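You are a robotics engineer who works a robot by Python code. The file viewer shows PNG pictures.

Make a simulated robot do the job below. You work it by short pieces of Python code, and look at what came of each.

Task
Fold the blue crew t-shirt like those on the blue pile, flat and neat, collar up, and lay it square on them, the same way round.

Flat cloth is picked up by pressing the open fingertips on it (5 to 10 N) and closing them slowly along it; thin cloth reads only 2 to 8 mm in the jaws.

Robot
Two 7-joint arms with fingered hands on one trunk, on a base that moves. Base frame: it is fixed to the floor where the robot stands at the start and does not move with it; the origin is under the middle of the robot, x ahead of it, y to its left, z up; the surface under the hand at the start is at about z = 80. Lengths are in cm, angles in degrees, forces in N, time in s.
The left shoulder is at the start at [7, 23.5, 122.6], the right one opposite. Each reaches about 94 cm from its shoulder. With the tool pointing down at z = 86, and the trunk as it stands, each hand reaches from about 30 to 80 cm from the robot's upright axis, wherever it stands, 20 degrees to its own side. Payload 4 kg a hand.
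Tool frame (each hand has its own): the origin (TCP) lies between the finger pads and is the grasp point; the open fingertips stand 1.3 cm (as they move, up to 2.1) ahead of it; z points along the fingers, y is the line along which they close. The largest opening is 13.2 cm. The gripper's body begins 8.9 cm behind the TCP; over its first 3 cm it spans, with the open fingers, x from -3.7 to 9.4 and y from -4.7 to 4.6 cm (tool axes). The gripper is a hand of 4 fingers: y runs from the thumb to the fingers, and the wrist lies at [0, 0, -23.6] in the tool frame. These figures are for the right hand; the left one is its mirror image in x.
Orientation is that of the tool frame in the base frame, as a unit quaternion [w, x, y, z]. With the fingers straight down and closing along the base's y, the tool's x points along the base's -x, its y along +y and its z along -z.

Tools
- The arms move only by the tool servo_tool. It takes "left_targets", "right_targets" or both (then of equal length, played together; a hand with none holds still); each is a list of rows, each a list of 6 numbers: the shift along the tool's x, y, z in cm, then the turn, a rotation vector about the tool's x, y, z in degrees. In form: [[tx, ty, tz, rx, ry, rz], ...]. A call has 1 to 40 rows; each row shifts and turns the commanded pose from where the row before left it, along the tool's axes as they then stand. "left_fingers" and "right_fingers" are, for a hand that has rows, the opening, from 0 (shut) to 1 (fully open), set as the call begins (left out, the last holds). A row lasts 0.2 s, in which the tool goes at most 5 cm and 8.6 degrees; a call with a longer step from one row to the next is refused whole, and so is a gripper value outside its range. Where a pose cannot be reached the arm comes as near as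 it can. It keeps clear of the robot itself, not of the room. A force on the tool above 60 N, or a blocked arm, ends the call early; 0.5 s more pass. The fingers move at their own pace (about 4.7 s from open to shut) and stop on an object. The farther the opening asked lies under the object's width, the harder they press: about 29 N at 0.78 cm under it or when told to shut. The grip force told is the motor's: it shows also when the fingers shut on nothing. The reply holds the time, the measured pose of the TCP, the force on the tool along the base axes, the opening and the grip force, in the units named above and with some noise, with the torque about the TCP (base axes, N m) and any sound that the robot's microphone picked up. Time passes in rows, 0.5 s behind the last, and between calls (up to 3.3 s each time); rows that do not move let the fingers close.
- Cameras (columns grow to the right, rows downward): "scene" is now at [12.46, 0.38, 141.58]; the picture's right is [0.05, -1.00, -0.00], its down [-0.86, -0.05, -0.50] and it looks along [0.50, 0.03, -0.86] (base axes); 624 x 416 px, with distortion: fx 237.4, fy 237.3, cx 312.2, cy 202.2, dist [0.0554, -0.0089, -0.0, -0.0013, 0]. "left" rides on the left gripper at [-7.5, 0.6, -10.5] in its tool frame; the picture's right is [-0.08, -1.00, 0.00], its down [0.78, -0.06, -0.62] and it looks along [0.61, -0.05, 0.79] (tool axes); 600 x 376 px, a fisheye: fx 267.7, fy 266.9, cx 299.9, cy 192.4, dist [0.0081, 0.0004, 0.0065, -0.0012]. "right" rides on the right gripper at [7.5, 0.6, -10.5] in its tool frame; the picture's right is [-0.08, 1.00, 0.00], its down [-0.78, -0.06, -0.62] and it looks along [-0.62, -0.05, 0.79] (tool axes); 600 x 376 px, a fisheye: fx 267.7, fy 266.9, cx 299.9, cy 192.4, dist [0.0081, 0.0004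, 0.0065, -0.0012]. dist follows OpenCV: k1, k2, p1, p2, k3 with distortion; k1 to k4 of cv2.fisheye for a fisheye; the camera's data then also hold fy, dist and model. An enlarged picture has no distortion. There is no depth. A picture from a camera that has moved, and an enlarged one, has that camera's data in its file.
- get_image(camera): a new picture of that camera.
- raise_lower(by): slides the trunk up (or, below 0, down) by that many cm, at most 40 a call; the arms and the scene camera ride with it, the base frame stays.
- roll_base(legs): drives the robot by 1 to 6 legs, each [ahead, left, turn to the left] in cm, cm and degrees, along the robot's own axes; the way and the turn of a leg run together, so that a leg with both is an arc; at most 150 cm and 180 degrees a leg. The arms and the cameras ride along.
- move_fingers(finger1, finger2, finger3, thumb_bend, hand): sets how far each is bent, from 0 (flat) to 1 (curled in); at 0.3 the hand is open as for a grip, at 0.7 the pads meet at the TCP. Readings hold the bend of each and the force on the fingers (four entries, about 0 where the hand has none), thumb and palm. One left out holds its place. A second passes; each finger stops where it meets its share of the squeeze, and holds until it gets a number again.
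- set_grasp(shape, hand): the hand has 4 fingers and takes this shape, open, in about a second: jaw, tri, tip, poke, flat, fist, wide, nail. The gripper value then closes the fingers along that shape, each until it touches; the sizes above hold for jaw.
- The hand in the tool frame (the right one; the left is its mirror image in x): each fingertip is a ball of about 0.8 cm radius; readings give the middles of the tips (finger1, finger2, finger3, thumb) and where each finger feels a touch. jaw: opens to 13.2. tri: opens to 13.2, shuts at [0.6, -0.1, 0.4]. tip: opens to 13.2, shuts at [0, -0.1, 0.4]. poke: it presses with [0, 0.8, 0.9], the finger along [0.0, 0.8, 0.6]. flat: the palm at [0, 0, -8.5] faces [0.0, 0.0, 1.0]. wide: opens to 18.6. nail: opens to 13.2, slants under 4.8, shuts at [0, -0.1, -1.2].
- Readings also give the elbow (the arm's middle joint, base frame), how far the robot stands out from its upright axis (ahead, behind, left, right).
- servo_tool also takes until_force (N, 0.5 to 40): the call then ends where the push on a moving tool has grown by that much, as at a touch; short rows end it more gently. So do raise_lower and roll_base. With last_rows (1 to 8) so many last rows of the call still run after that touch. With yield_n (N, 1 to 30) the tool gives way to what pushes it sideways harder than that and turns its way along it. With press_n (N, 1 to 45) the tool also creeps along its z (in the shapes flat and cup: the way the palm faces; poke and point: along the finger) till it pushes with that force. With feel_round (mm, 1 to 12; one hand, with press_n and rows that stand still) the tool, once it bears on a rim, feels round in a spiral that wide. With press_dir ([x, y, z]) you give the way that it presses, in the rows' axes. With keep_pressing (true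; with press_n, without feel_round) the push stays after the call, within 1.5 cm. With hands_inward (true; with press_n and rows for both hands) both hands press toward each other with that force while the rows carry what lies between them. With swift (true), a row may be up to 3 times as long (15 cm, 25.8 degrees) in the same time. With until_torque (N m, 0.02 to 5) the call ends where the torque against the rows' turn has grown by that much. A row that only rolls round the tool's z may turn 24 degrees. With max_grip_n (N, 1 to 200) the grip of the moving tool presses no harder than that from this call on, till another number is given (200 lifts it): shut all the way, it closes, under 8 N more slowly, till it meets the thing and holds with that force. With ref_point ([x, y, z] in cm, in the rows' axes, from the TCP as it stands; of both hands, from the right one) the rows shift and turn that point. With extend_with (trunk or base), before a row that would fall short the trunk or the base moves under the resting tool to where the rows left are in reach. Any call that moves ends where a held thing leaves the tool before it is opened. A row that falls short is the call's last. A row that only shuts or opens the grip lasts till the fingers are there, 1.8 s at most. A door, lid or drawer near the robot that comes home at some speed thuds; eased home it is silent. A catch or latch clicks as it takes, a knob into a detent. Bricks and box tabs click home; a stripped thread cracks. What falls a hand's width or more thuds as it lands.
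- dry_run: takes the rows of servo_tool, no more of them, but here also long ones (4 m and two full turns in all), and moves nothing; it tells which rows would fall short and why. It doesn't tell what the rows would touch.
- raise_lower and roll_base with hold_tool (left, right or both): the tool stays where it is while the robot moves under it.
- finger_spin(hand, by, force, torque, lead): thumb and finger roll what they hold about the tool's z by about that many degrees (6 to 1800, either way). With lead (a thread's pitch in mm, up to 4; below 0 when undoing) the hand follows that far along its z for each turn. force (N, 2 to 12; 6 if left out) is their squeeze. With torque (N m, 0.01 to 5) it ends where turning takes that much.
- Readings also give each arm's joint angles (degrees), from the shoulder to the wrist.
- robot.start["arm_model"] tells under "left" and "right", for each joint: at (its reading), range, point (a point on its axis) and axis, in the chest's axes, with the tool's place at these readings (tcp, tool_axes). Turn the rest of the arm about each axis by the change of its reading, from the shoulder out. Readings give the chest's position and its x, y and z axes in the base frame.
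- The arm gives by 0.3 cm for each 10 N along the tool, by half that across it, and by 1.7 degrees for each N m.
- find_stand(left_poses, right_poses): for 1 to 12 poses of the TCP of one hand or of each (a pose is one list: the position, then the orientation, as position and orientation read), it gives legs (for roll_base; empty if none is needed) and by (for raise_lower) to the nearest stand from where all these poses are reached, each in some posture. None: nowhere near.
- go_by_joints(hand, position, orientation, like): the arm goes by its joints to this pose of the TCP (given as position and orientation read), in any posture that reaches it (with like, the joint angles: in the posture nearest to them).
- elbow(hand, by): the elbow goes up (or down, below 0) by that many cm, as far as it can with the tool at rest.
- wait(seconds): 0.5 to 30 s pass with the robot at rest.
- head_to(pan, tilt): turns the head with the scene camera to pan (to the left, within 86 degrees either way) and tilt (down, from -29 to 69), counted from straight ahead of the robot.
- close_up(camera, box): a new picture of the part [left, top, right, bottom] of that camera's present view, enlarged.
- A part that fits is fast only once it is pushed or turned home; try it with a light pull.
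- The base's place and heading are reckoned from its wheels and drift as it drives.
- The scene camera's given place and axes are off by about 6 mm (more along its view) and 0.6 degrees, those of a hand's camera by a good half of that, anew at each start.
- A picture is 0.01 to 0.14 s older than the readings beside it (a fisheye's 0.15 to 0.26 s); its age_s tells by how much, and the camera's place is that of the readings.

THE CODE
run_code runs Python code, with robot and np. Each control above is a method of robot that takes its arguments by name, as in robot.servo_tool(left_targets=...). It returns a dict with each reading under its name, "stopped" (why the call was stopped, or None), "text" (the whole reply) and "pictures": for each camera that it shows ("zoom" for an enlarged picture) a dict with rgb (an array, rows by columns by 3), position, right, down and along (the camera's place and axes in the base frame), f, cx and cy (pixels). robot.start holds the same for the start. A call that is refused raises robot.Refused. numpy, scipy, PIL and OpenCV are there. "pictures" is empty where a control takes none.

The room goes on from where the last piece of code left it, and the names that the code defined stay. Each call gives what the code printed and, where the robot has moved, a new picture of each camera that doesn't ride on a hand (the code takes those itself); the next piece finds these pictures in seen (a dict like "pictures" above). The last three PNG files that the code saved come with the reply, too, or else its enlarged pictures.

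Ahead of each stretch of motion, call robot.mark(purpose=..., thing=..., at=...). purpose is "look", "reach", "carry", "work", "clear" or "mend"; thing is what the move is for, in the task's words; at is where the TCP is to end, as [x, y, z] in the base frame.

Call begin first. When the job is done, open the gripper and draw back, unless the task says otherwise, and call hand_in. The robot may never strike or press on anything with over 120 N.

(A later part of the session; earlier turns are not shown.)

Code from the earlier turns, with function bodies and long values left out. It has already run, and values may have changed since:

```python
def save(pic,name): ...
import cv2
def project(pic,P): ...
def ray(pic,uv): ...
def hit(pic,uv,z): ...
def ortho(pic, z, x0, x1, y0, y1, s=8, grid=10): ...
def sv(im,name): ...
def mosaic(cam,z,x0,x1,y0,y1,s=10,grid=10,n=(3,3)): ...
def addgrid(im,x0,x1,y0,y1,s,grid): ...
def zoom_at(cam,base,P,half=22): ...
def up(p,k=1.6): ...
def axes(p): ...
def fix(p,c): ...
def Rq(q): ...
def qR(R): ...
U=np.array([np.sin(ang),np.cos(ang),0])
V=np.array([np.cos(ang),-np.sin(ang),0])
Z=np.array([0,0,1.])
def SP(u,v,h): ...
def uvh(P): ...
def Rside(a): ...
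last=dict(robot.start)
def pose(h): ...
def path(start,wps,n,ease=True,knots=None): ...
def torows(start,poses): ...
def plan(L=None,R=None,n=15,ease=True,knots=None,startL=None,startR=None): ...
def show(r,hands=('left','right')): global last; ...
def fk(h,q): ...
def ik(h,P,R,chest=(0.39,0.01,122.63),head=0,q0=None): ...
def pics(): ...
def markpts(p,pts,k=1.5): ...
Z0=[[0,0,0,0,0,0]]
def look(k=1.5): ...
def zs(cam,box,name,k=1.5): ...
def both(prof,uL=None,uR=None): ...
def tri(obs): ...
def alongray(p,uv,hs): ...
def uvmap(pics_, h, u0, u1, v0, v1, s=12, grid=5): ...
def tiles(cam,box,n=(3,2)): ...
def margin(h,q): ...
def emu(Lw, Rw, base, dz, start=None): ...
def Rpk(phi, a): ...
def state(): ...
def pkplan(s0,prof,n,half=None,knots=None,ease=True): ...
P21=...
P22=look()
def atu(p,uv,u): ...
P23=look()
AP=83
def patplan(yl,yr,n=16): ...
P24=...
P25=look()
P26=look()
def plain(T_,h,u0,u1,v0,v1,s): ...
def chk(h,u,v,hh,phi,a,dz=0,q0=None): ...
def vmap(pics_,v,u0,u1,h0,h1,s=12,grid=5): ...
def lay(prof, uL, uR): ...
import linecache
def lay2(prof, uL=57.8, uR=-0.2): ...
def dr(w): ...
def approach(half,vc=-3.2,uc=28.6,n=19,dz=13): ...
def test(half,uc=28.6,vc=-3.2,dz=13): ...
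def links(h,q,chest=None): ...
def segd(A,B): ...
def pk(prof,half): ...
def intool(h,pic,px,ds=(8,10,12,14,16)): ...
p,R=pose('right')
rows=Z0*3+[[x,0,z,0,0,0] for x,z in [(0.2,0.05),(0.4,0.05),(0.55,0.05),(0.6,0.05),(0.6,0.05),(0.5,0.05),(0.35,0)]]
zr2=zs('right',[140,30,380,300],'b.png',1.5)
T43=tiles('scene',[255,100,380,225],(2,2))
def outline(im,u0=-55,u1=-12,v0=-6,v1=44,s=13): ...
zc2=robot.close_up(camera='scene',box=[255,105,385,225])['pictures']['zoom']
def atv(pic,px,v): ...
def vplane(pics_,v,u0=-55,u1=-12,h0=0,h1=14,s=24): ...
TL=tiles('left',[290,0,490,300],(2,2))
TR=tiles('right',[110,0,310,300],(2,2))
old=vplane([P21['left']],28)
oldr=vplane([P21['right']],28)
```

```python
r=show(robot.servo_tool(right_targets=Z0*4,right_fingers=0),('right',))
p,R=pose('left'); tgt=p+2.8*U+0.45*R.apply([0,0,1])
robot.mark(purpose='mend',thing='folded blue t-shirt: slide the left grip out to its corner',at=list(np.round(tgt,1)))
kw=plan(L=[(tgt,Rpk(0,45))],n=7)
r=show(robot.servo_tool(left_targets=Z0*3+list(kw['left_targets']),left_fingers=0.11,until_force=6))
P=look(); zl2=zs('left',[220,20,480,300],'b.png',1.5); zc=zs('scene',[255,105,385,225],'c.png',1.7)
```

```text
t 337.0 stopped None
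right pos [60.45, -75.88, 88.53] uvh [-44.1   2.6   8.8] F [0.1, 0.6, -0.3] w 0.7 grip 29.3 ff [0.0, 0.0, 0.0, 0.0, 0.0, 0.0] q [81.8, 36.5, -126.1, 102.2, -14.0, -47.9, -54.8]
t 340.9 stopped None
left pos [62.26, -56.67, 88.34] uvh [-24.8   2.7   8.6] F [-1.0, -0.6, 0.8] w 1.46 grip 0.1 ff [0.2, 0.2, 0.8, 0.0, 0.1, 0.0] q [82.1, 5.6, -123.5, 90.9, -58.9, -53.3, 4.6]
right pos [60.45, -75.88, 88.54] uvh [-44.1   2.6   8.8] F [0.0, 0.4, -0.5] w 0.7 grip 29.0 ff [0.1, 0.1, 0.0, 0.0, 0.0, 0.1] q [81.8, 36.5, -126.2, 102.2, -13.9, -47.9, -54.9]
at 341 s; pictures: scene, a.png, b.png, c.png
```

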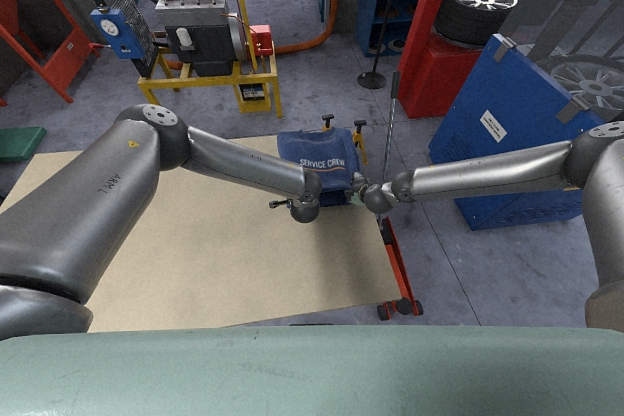

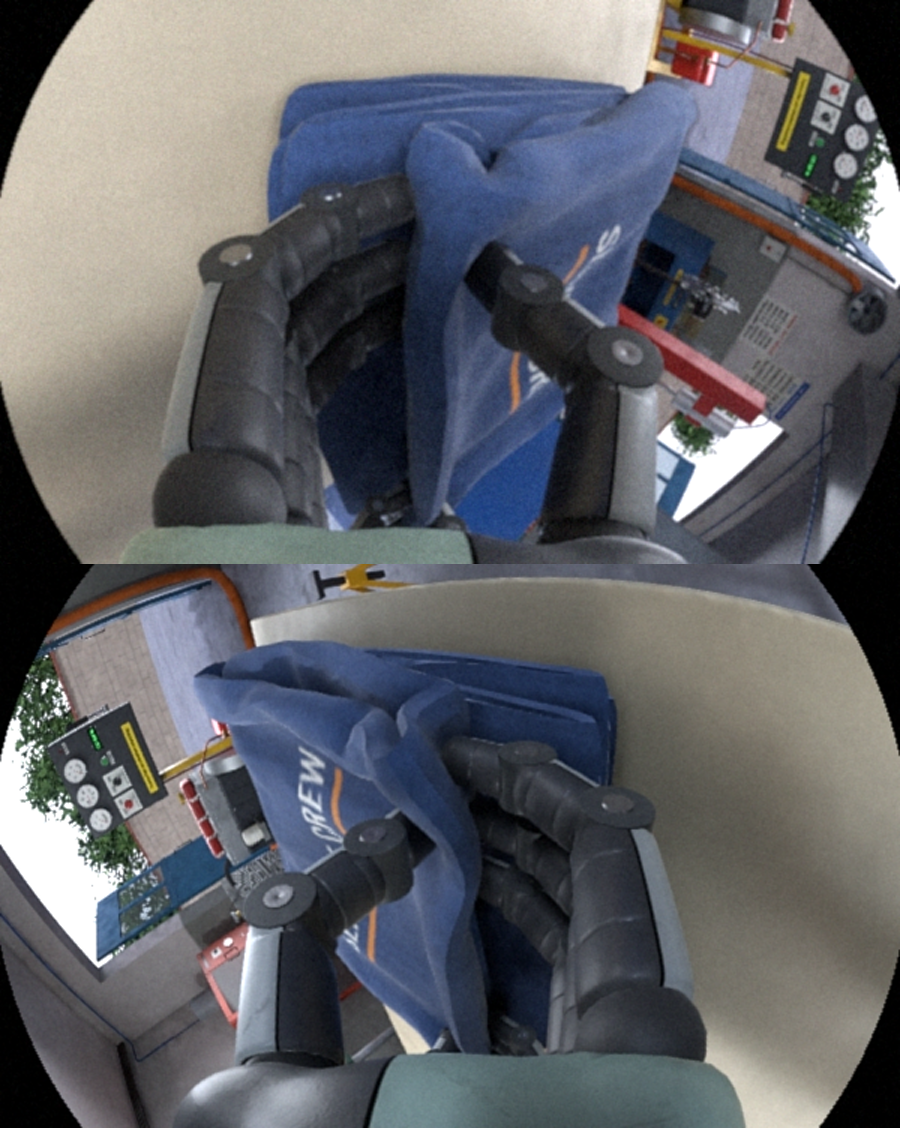

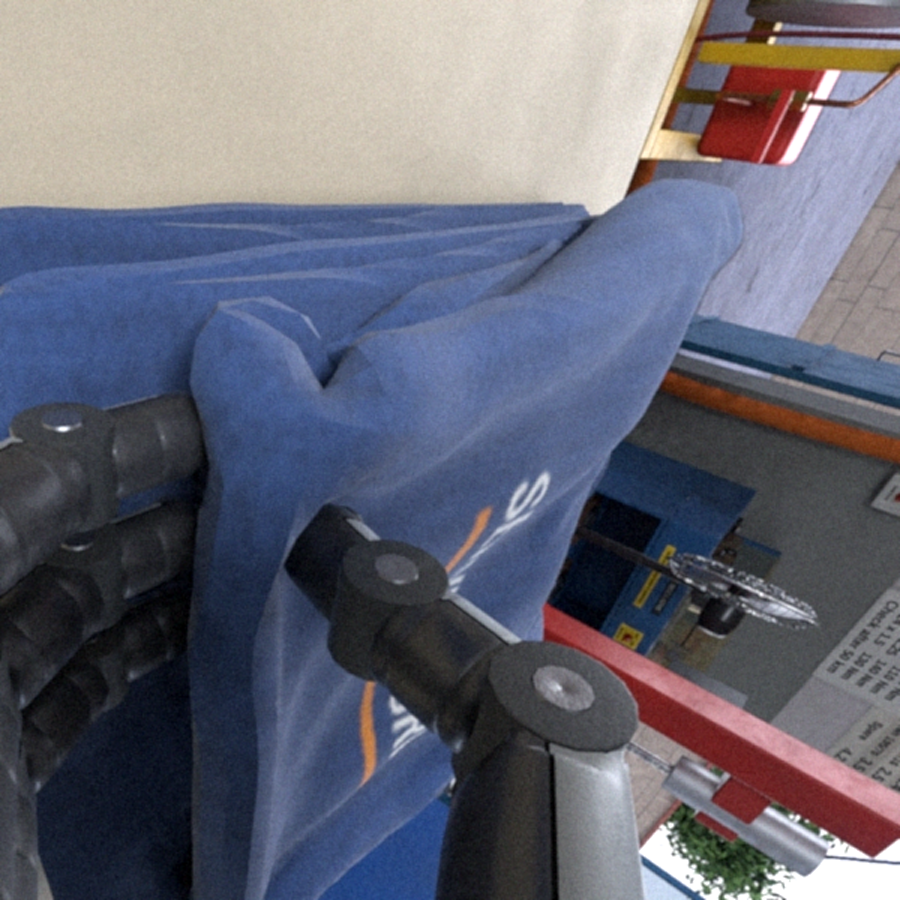

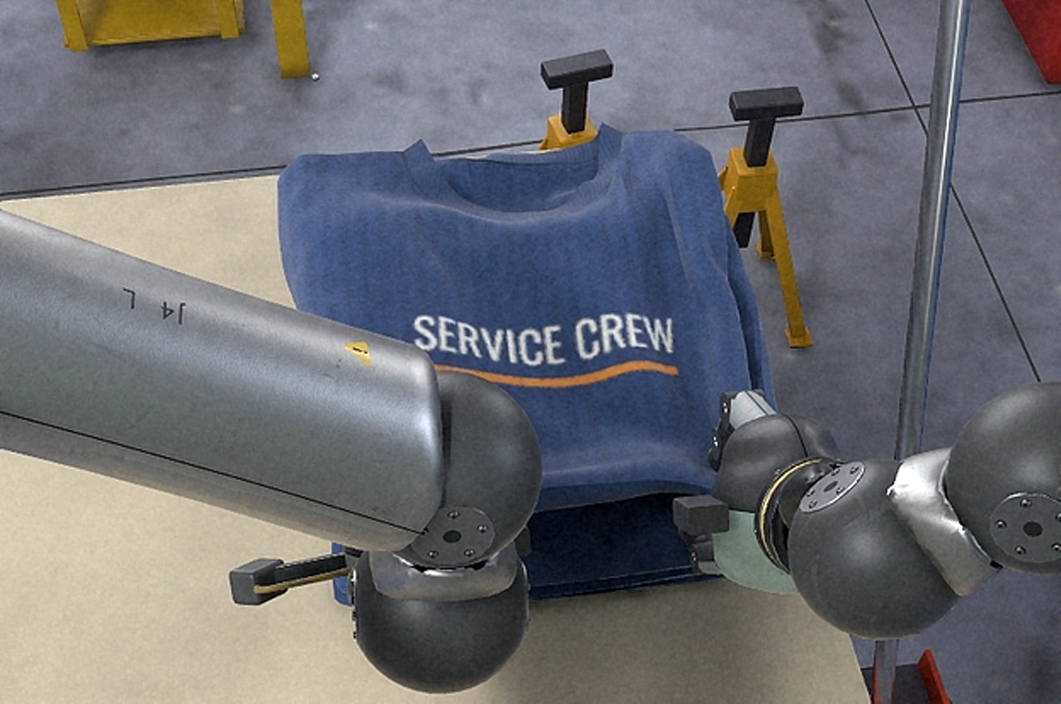

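```python
p,R=pose('left')
kw=plan(L=[(p+0.6*Z,R)],n=3)
r=show(robot.servo_tool(left_targets=list(kw['left_targets'])+Z0*2,left_fingers=0),('left',))
robot.mark(purpose='work',thing='folded blue t-shirt: draw it square on the pile',at=list(np.round(SP(-24.5,0.7,9.2),1)))
kw=plan(L=[(SP(-24.55,0.8,9.3),Rpk(0,45))],R=[(SP(-44.0,1.5,9.3),Rpk(0,45))],n=7)
r=show(robot.servo_tool(**kw,until_force=6))
P=look(); zc=zs('scene',[255,105,385,225],'c.png',1.7)
T44=tiles('scene',[255,100,380,225],(2,2))
sv(np.hstack([outline(uvmap(T44,4.6,-55,-12,-6,44,s=13)),outline(uvmap(T44,7.5,-55,-12,-6,44,s=13))]),'b.png')
```

```text
t 342.4 stopped None
left pos [62.22, -56.61, 88.93] uvh [-24.8   2.6   9.2] F [-1.1, -0.7, -0.3] w 0.0 grip 28.8 ff [0.1, 0.1, 0.1, 0.0, 0.1, 0.0] q [82.5, 6.0, -122.9, 91.8, -60.1, -53.4, 5.2]
t 344.4 stopped None
left pos [60.46, -56.2, 89.0] uvh [-24.5   0.8   9.3] F [-0.5, -1.1, -0.7] w 0.0 grip 28.5 ff [0.0, 0.0, 0.1, 0.0, 0.1, 0.0] q [81.4, 6.1, -121.7, 94.4, -64.4, -55.7, 9.2]
right pos [59.35, -75.65, 89.03] uvh [-44.    1.5   9.3] F [0.5, 0.7, -0.4] w 0.7 grip 28.8 ff [0.1, 0.0, 0.1, 0.0, 0.0, 0.0] q [82.3, 37.5, -126.3, 104.9, -14.5, -49.3, -55.1]
at 344 s; pictures: scene, a.png, c.png, b.png
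```

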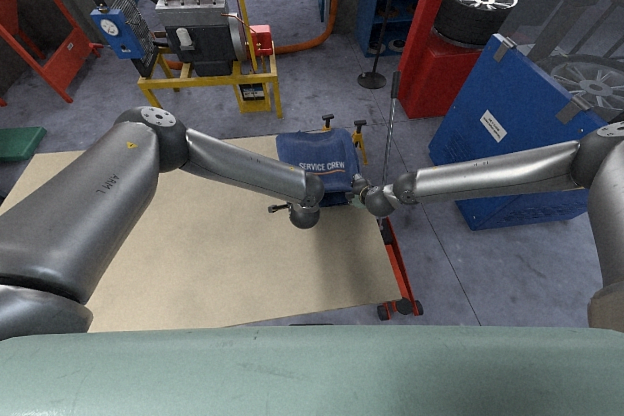

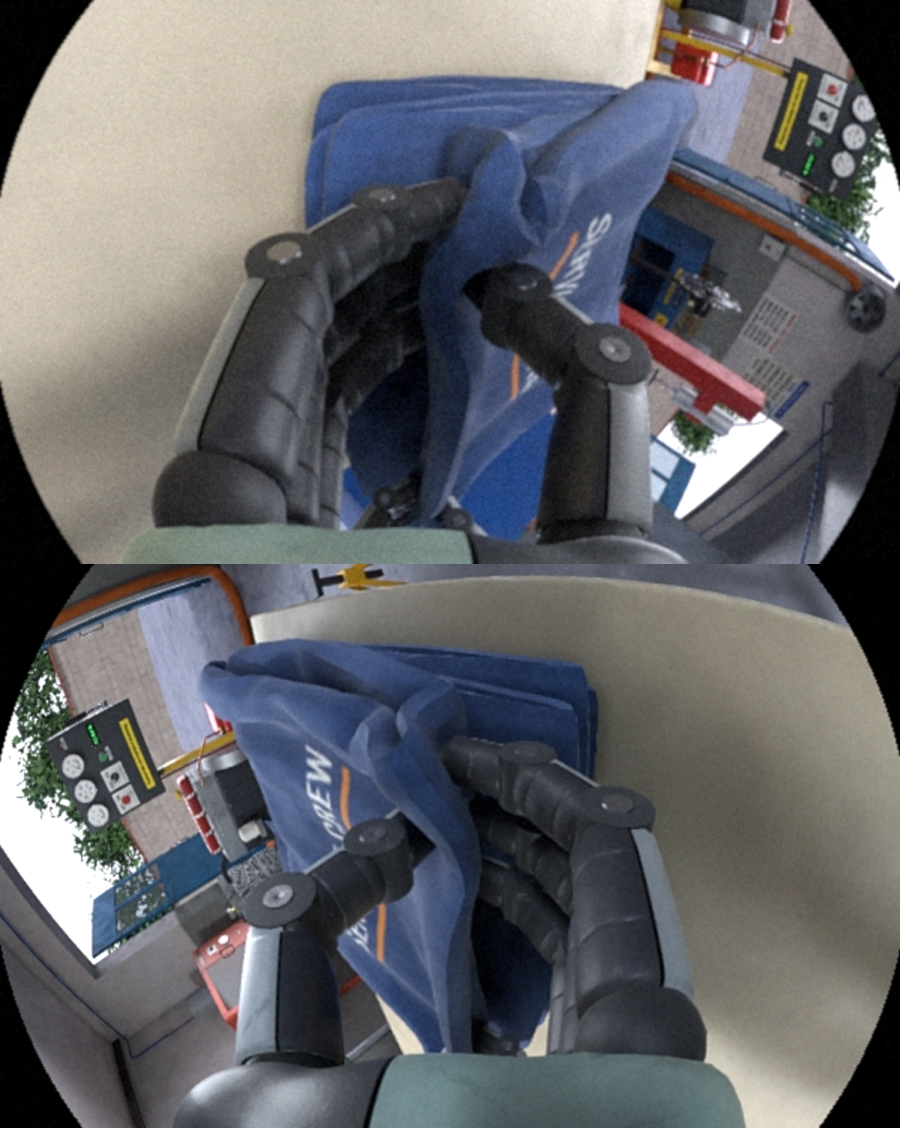

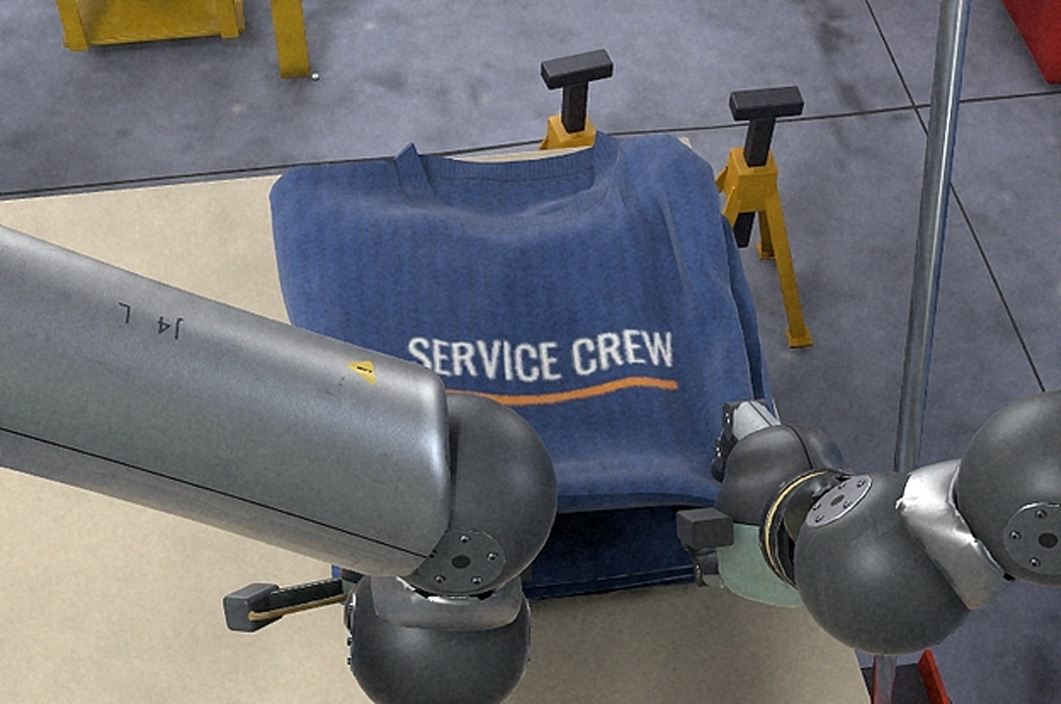

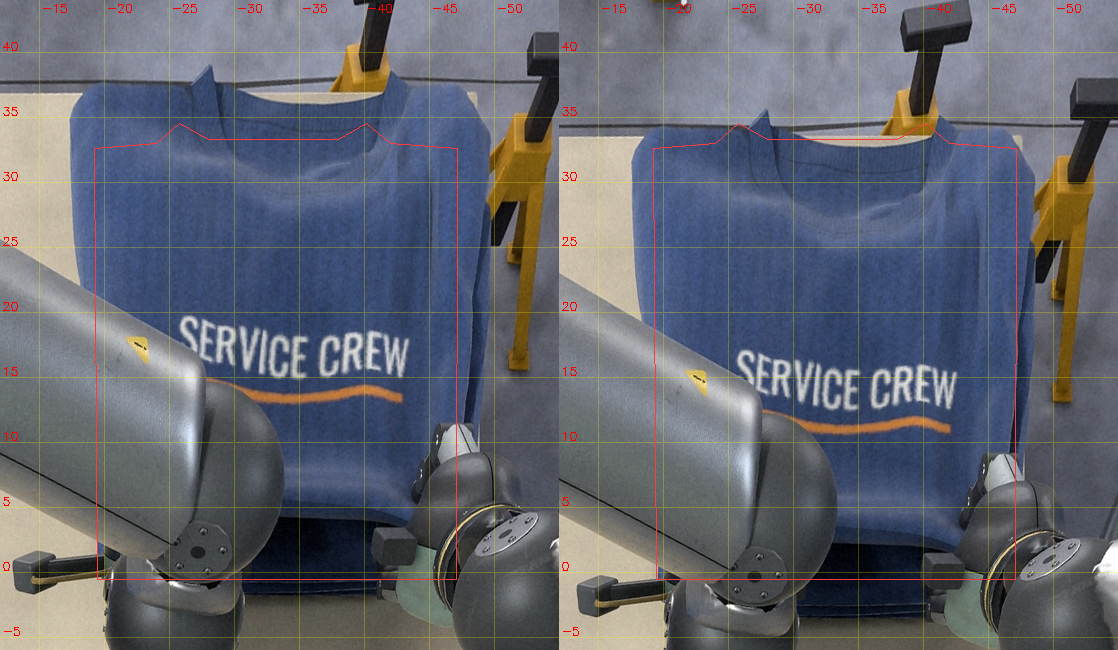

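```python
def rel(u,v0): return [(SP(u,v0+dv,h),Rpk(0,a)) for dv,h,a in [(-0.3,9.9,46),(-2.3,9.9,47),(-6,10.1,47),(-11,16,47)]]
kw=plan(L=rel(-24.5,0.8),R=rel(-44.0,1.3),n=16,knots=np.array([0,5,8,11,16])/16,ease=False)
d=robot.dry_run(**kw); print(d['text'].split('\n')[0][:200]); assert d['text'].startswith('every row')
robot.mark(purpose='clear',thing='folded blue crew t-shirt on the blue pile',at=list(np.round(SP(-44,-9.7,16),1)))
r=show(robot.servo_tool(left_fingers=0.3,right_fingers=0.3,**kw))
P45=look(); zc=zs('scene',[255,105,385,225],'c.png',1.7)
T45=tiles('scene',[255,100,380,225],(2,2))
sv(np.hstack([outline(uvmap(T45,4.6,-55,-12,-6,44,s=13)),outline(uvmap(T45,7.5,-55,-12,-6,44,s=13))]),'b.png')
```

```text
every row is in reach
t 348.4 stopped None
left pos [49.47, -55.16, 95.7] uvh [-24.5 -10.2  16. ] F [-0.9, 0.3, -0.8] w 4.08 grip 0.0 ff [0.1, 0.0, 0.1, 0.1, 0.0, 0.0] q [99.7, -19.0, -134.9, 116.4, -84.0, -39.9, 63.3]
right pos [48.17, -74.75, 95.72] uvh [-44.1  -9.7  16. ] F [-0.1, 0.3, -0.4] w 4.13 grip 0.2 ff [0.1, 0.1, 0.0, 0.0, 0.1, 0.0] q [79.1, 54.6, -123.6, 131.1, -3.6, -65.2, -72.8]
at 348 s; pictures: scene, a.png, c.png, b.png
```

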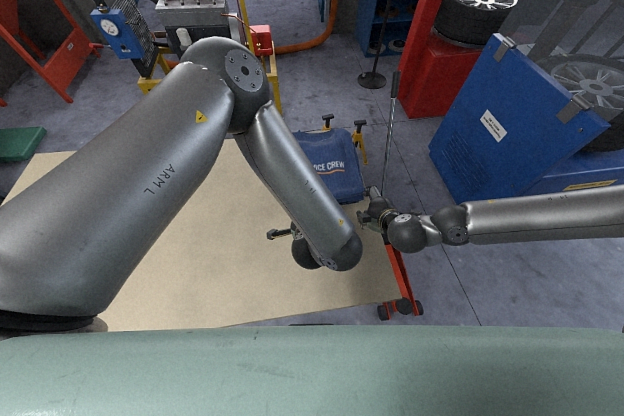

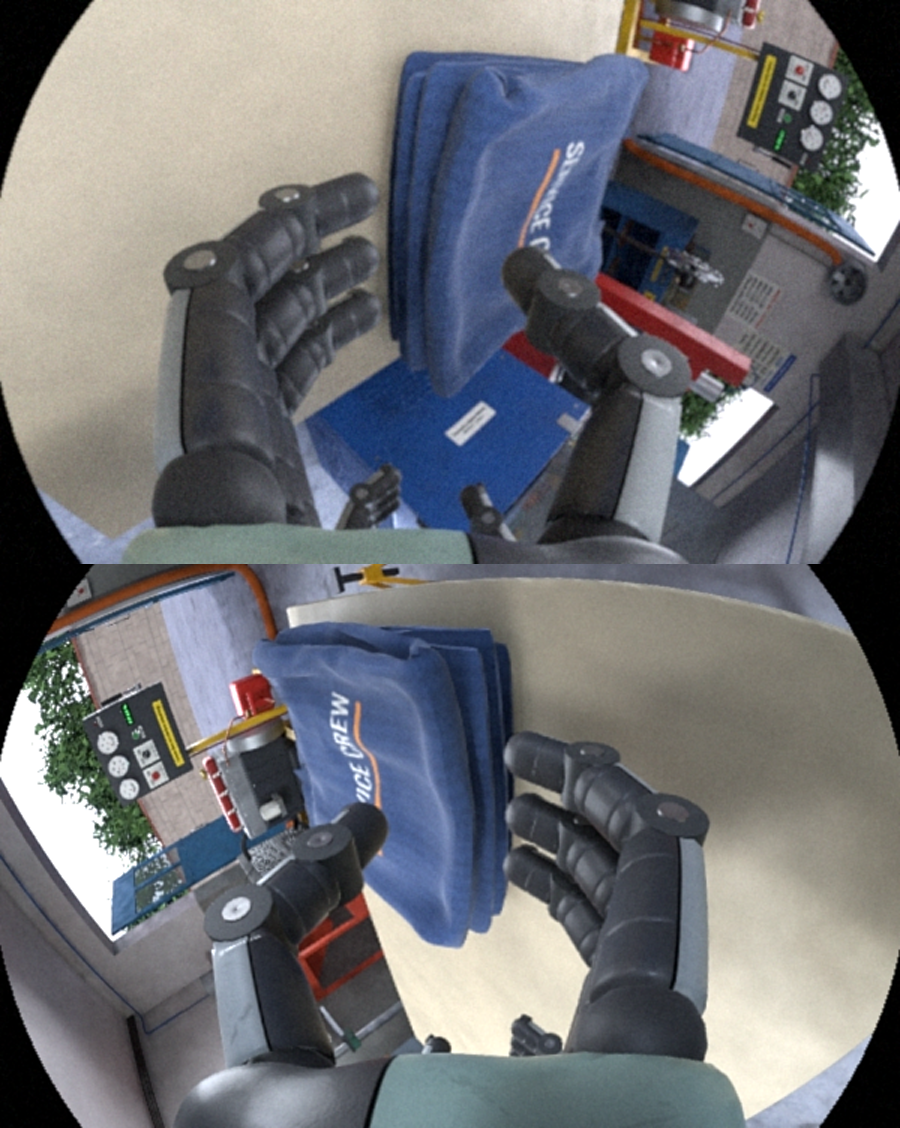

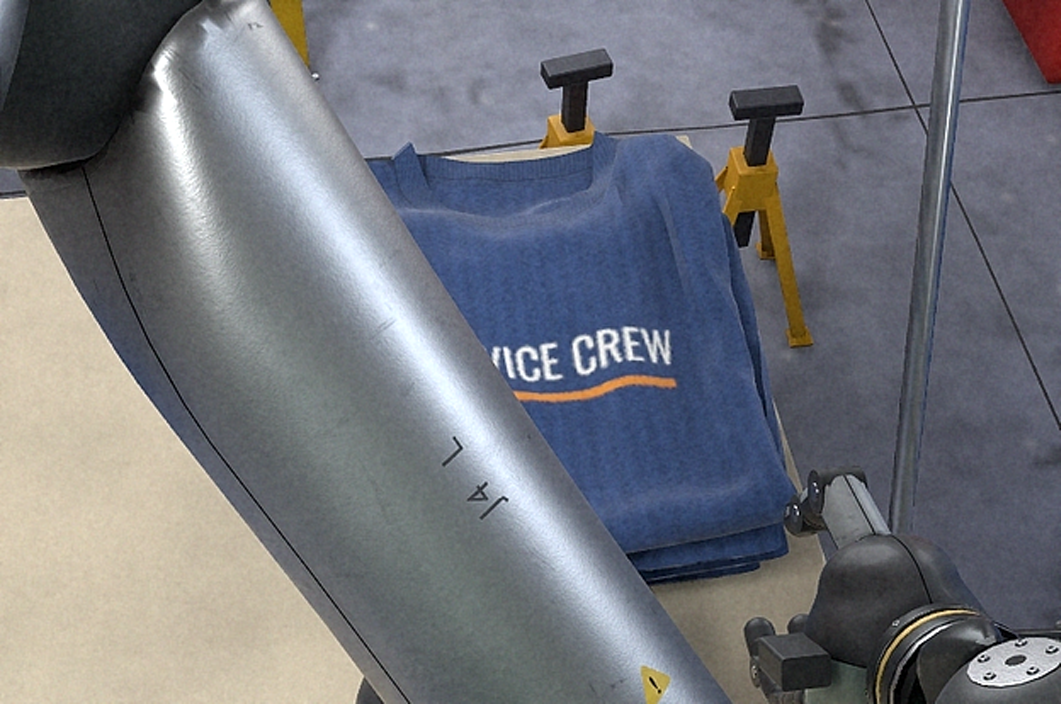

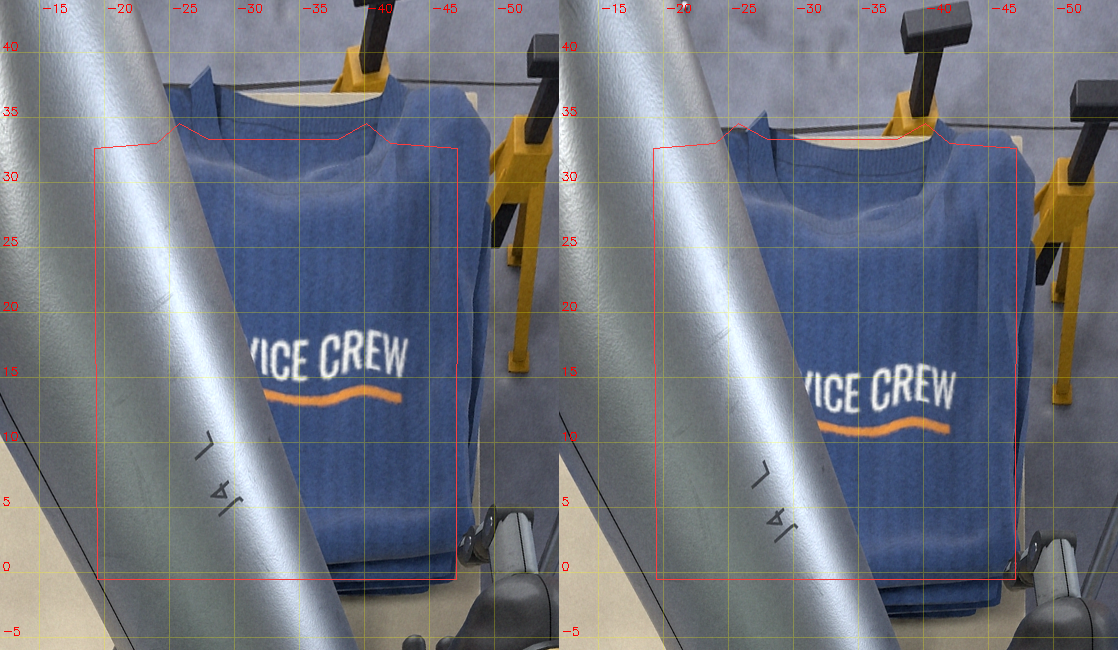

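```python
zl=zs('left',[235,15,455,275],'a.png',1.6); zr=zs('right',[150,20,370,280],'b.png',1.6)
TL=tiles('left',[235,15,455,275],(2,2)); TR=tiles('right',[150,20,370,280],(2,2))
sv(np.vstack([vplane(TL,1.0,h1=13),vplane(TR,1.0,h1=13),vplane(TR,28,h1=13)]),'c.png')
print(uvh(np.array(zl['position'])).round(1),uvh(np.array(zr['position'])).round(1),uvh(last['left_elbow']).round(1),uvh(last['right_elbow']).round(1))
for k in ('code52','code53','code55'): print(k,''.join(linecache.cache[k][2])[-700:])
```

```text
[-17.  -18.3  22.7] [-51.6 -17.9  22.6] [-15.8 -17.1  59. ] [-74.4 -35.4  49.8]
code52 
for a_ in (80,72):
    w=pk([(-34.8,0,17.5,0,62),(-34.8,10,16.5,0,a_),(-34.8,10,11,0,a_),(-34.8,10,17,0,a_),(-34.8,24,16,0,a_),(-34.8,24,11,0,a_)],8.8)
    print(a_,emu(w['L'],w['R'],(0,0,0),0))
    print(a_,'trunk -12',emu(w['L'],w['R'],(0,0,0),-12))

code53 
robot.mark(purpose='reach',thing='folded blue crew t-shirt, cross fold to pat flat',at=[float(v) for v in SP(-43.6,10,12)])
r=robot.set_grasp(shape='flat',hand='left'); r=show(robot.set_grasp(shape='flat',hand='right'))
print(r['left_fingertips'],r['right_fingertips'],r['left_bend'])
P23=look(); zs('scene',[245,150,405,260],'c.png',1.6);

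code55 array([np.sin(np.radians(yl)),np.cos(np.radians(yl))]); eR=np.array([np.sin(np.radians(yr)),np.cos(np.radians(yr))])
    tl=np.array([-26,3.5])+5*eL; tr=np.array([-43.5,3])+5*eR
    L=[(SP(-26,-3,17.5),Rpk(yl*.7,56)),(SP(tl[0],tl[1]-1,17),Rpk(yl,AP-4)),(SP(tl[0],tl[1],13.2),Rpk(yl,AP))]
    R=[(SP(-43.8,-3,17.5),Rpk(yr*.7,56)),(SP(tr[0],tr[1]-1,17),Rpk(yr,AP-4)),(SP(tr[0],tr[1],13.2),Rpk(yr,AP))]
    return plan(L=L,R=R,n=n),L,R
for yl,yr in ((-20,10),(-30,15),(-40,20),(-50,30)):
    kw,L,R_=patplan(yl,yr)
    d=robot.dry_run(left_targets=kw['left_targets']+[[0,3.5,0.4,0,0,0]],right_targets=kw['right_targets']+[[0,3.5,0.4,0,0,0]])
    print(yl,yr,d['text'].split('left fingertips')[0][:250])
at 348 s; pictures: a.png, b.png, c.png
```

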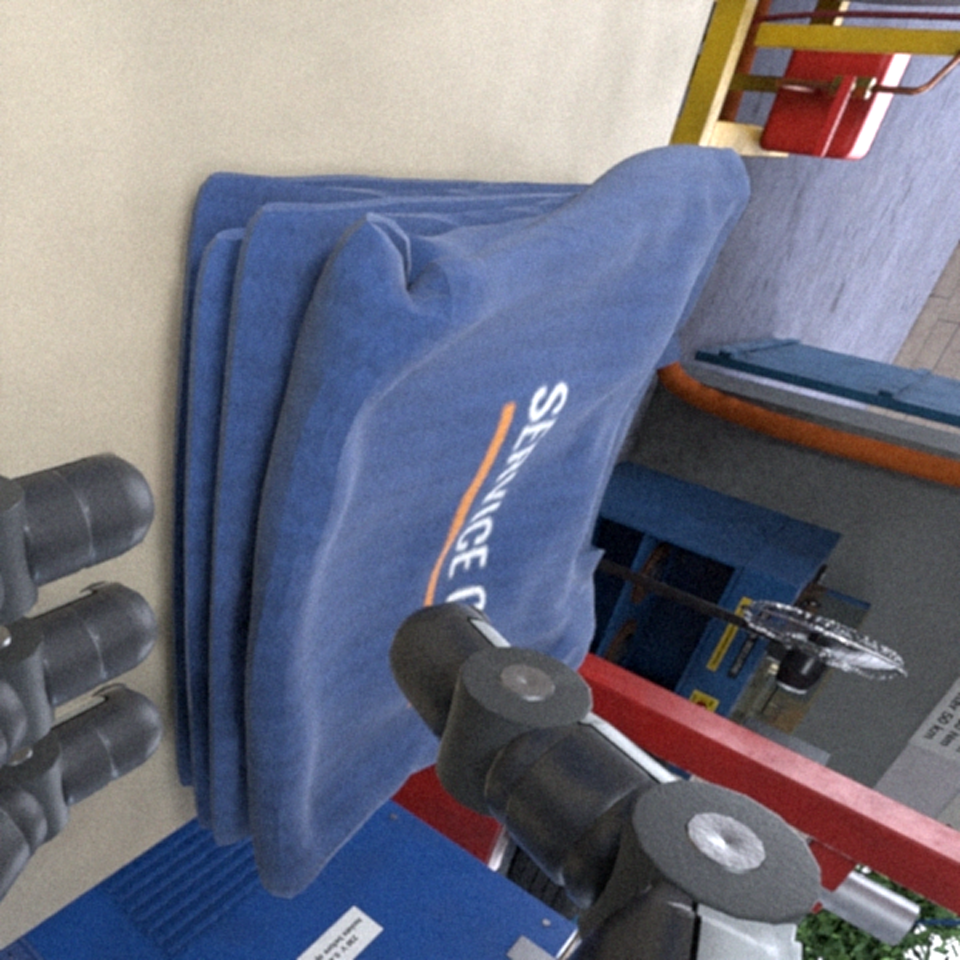

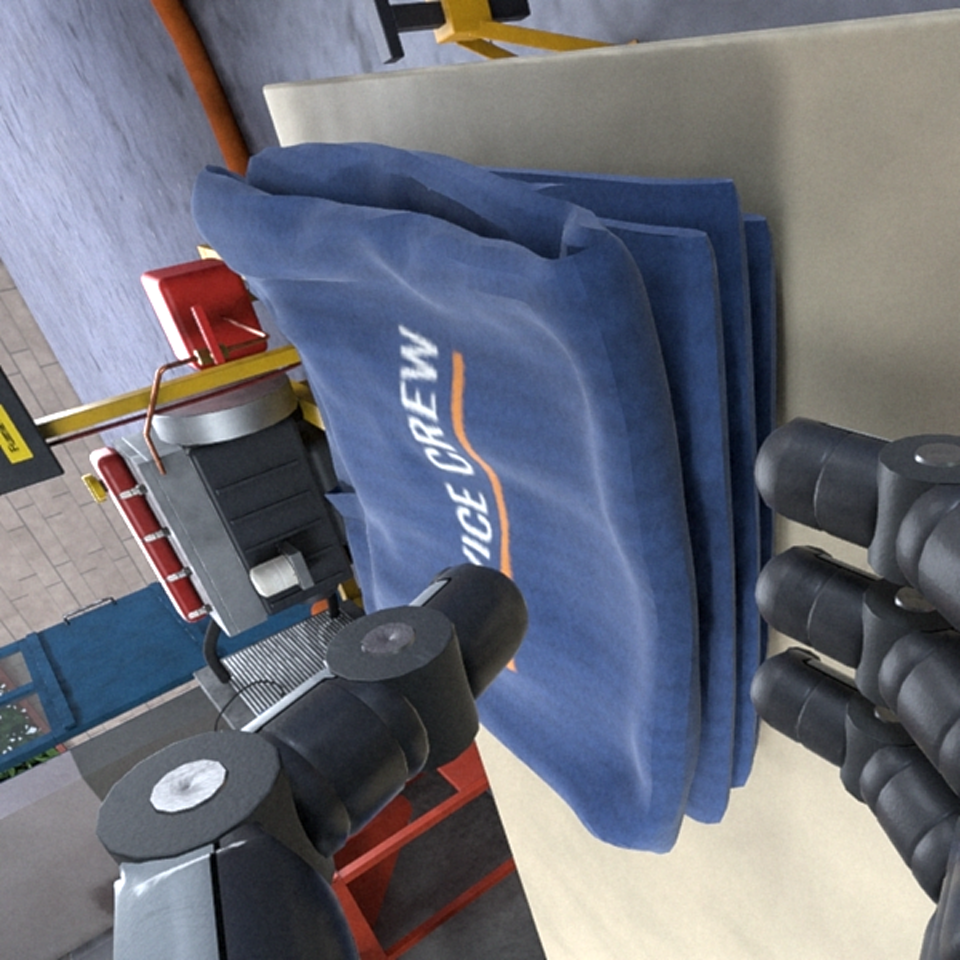

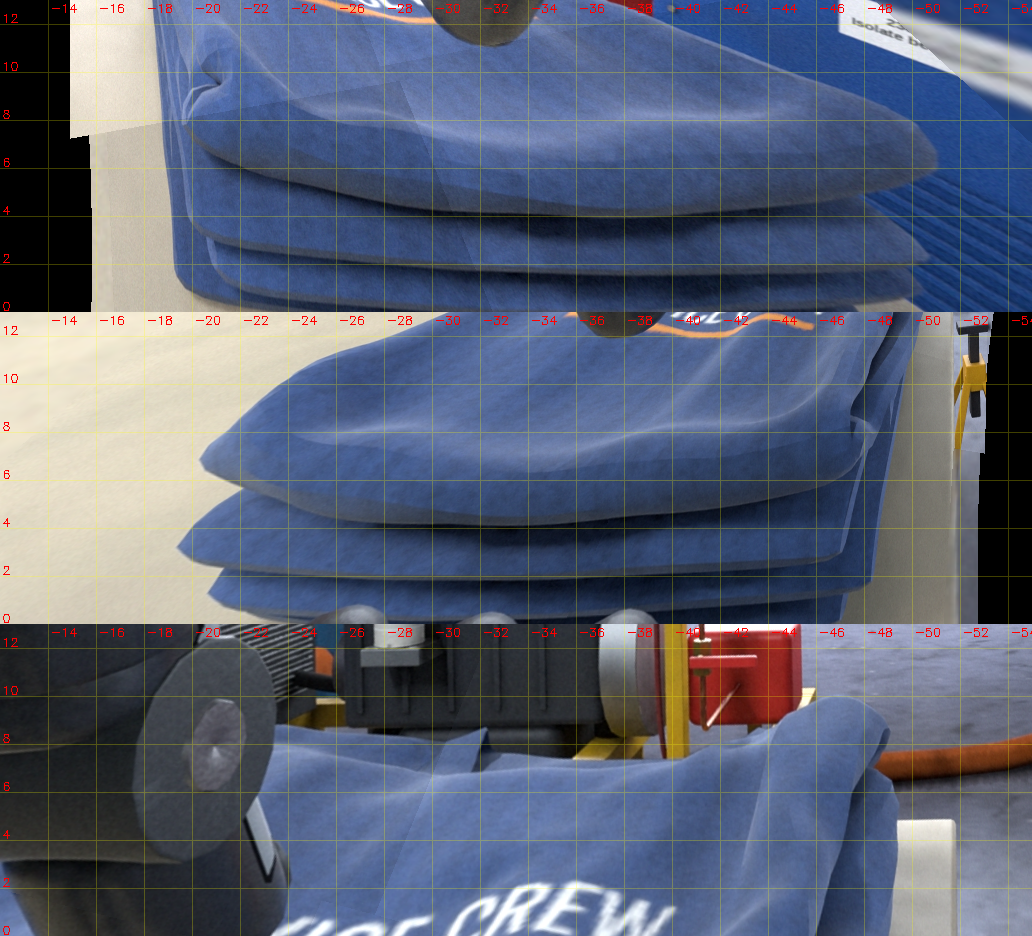

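```python
print(P23['left'].keys())
sv(np.vstack([np.hstack([up(P24['left'],1),up(P24['right'],1)]),np.hstack([up(P25['left'],1),up(P25['right'],1)]),np.hstack([up(P26['left'],1),up(P26['right'],1)])]),'b.png')
def patA(yl=-40,yr=22,h=13.4):
    eL=np.array([np.sin(np.radians(yl)),np.cos(np.radians(yl))]); eR=np.array([np.sin(np.radians(yr)),np.cos(np.radians(yr))])
    tl=np.array([-24.3,3.8])+5*eL; tr=np.array([-44.3,3.5])+5*eR
    L=[(SP(-24.8,-3,18),Rpk(yl*.7,58)),(SP(tl[0],tl[1]-1,17.3),Rpk(yl,AP-4)),(SP(tl[0],tl[1],h),Rpk(yl,AP))]
    R=[(SP(-44,-3,18),Rpk(yr*.7,58)),(SP(tr[0],tr[1]-1,17.3),Rpk(yr,AP-4)),(SP(tr[0],tr[1],h),Rpk(yr,AP))]
    return L,R,tl,tr
L,R_,tl,tr=patA(); kw=plan(L=L,R=R_,n=17)
d=robot.dry_run(left_targets=list(kw['left_targets'])+[[0,3.5,0.4,0,0,0]],right_targets=list(kw['right_targets'])+[[0,3.5,0.4,0,0,0]]); print(d['text'].split('left fingertips')[0][:300],tl,tr)
for dz in (0,-8,-13):
  for yl in (-20,-32):
    L2=[(p+(-dz)*0*Z,R) for p,R in L]+[(SP(-26,20,17-dz),Rpk((yl-40)/2,AP-3)),(SP(-25.5,33,16-dz),Rpk(yl,AP)),(SP(-25.5,33,10-dz),Rpk(yl,AP))]
    R2=[(p,R) for p,R in R_]+[(SP(-43.5,20,17-dz),Rpk(14,AP-3)),(SP(-44.8,33,16-dz),Rpk(6,AP)),(SP(-44.8,33,10-dz),Rpk(6,AP))]
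    print(dz,yl,dr(dict(L=L2,R=R2)))
```

```text
dict_keys(['position', 'right', 'down', 'along', 'f', 'cx', 'cy', 'fy', 'dist', 'model', 'age_s', 'rgb'])
left hand would fall short: row 7 (row 7: joint 3 at its end (1 is at the shoulder); short by 0.3 cm and 1.0 degrees; another posture of the arm reaches the last pose; with extend_with the robot looks for a place from which the rows are in reach)
 [-27.51393805   7.63022222] [-42.42696703   8.13591927]
0 -20 ['left hand would fall short: row 1, 5, 6 (row 1: joint 3 at its end (1 is at the shoulder); short by 1.3 cm and 5.0 degrees; the last po', 'right hand would fall short: row 5, 6 (row 5: the arm is stretched; short by 3.0 cm and 2.0 degrees; the last pose is in reach with the']
0 -32 ['left hand would fall short: row 1, 5, 6 (row 1: joint 3 at its end (1 is at the shoulder); short by 1.3 cm and 5.0 degrees; the last po', 'right hand would fall short: row 5, 6 (row 5: the arm is stretched; short by 3.0 cm and 2.0 degrees; the last pose is in reach with the']
-8 -20 ['left hand would fall short: row 1 (row 1: joint 3 at its end (1 is at the shoulder); short by 1.3 cm and 5.0 degrees; another posture o', 'right hand would fall short: row 6 (row 6: the arm is stretched; short by 2.8 cm and 0.0 degrees; the last pose is in reach with the tr']
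-8 -32 ['left hand would fall short: row 1, 6 (row 1: joint 3 at its end (1 is at the shoulder); short by 1.3 cm and 5.0 degrees; another postur', 'right hand would fall short: row 6 (row 6: the arm is stretched; short by 2.8 cm and 0.0 degrees; the last pose is in reach with the tr']
-13 -20 ['left hand would fall short: row 1 (row 1: joint 3 at its end (1 is at the shoulder); short by 1.3 cm and 5.0 degrees; another posture o']
-13 -32 ['left hand would fall short: row 1 (row 1: joint 3 at its end (1 is at the shoulder); short by 1.3 cm and 5.0 degrees; another posture o']
at 348 s; pictures: scene, b.png
```

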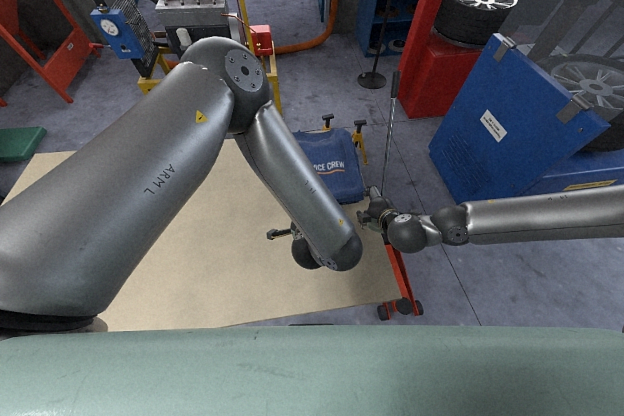

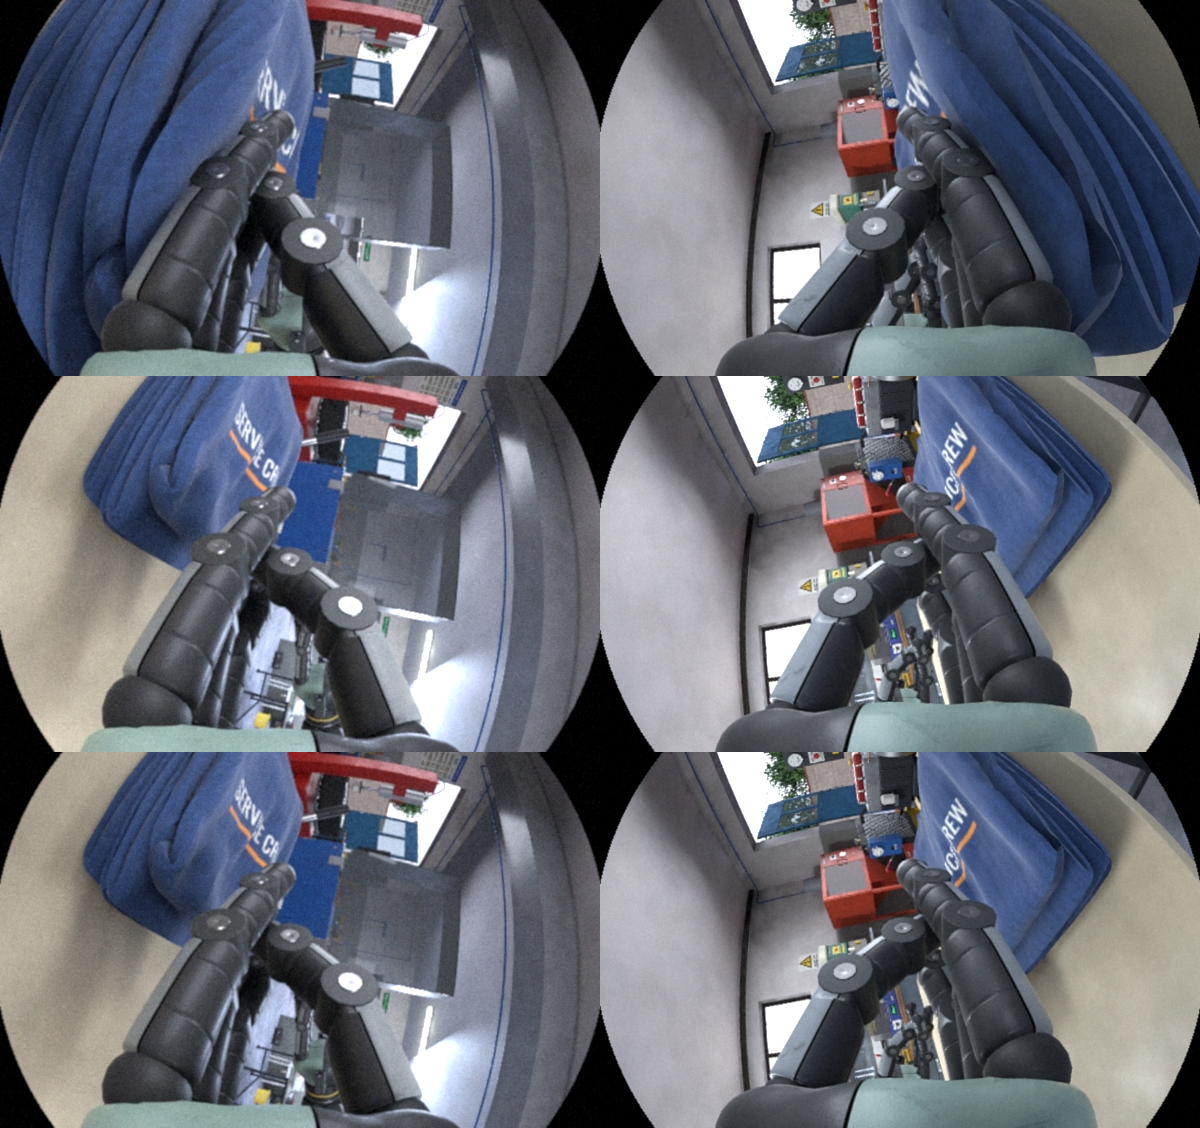

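```python
robot.mark(purpose='reach',thing='folded blue crew t-shirt, pat it flat',at=list(np.round(SP(-43.5,8.5,11.5),1)))
robot.set_grasp(shape='flat',hand='left'); r=show(robot.set_grasp(shape='flat',hand='right'))
print(r['left_fingertips'],r['right_fingertips'])
AP=70; PD=[0,float(np.sin(np.radians(AP))),float(np.cos(np.radians(AP)))]
def spot(u,v,y,h,a=None):   # middle of the fingers' backs over (u,v)
    e=np.array([np.sin(np.radians(y)),np.cos(np.radians(y))]); t=np.array([u,v])+3.7*e
    return (SP(t[0],t[1],h),Rpk(y,AP if a is None else a))
for yl,yr in ((-15,5),(-25,10),(-35,15)):
    L=[(SP(-24.5,-3,17),Rpk(yl*.7,54)),spot(-24.3,3.5,yl,15.8,67),spot(-24.3,4.3,yl,12.6)]
    R_=[(SP(-44,-3,17),Rpk(yr*.7,54)),spot(-44.4,3.5,yr,15.8,67),spot(-44.4,4.3,yr,12.6)]
    kw=plan(L=L,R=R_,n=14)
    ex={}
    for h,w,y,u in (('left',L,yl,-24),('right',R_,yr,-44.8)):
        ex[h+'_targets']=list(kw[h+'_targets'])+list(torows(w[-1],[spot(u,4.3,y,8.5),spot(u,4.3,y,14),spot(u,16,y,14),spot(u,16,y,8.5),spot(u,16,y,14),spot(u,27.5,y,27),spot(u,27.5,y,21.5)]))
    d=robot.dry_run(**ex); print(yl,yr,d['text'].split('left fingertips')[0][:420])
```

```text
t 350.2 stopped None
left pos [49.45, -55.18, 95.72] uvh [-24.5 -10.2  16. ] F [-0.8, 0.1, -0.7] w 0.0 grip 0.1 ff [0.0, 0.0, 0.0, 0.0, 0.0, 0.0] q [99.8, -19.0, -134.8, 116.4, -84.1, -39.9, 63.2]
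right pos [48.16, -74.76, 95.71] uvh [-44.1  -9.7  16. ] F [-0.3, -0.1, -0.3] w 12.61 grip 0.0 ff [0.0, 0.0, 0.0, 0.0, 0.1, 0.0] q [79.1, 54.5, -123.6, 131.1, -3.6, -65.2, -72.8]
[[-2.24, 0.91, 1.34], [0.06, 3.36, 1.7], [2.28, 0.94, 1.39], [0.02, 1.97, 0.02]] [[2.4, 1.31, 1.49], [-0.04, 3.09, 1.61], [-2.31, 1.14, 1.45], [-0.03, 1.96, 0.17]]
-15 5 every row is in reach

-25 10 every row is in reach

-35 15 every row is in reach
at 350 s; pictures: scene
```

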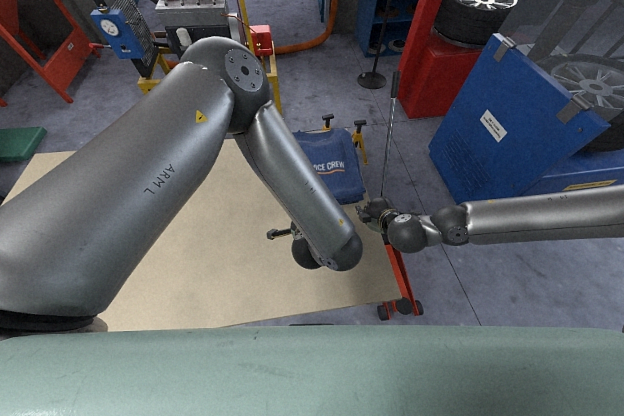

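```python
print(last['left_bend'],last['right_bend'])
r=robot.move_fingers(thumb_bend=0.5,hand='left'); print(r['left_bend'],r['left_fingertips'],r['stopped'])
show(r,('left',))
P=look()
```

```text
[0.64, 0.5, 0.64, 0.32] [0.63, 0.53, 0.63, 0.3]
[0.64, 0.57, 0.64, 0.61] [[-2.24, 0.91, 1.34], [-0.02, 2.02, 1.58], [2.28, 0.94, 1.39], [-0.03, -2.29, 0.29]] None
t 351.5 stopped None
left pos [49.45, -55.18, 95.72] uvh [-24.5 -10.2  16. ] F [-0.8, 0.2, -0.5] w 2.65 grip 0.1 ff [0.0, 0.0, 0.1, 0.0, 0.0, 0.0] q [99.8, -19.0, -134.8, 116.4, -84.1, -39.9, 63.2]
at 352 s; pictures: scene, a.png
```

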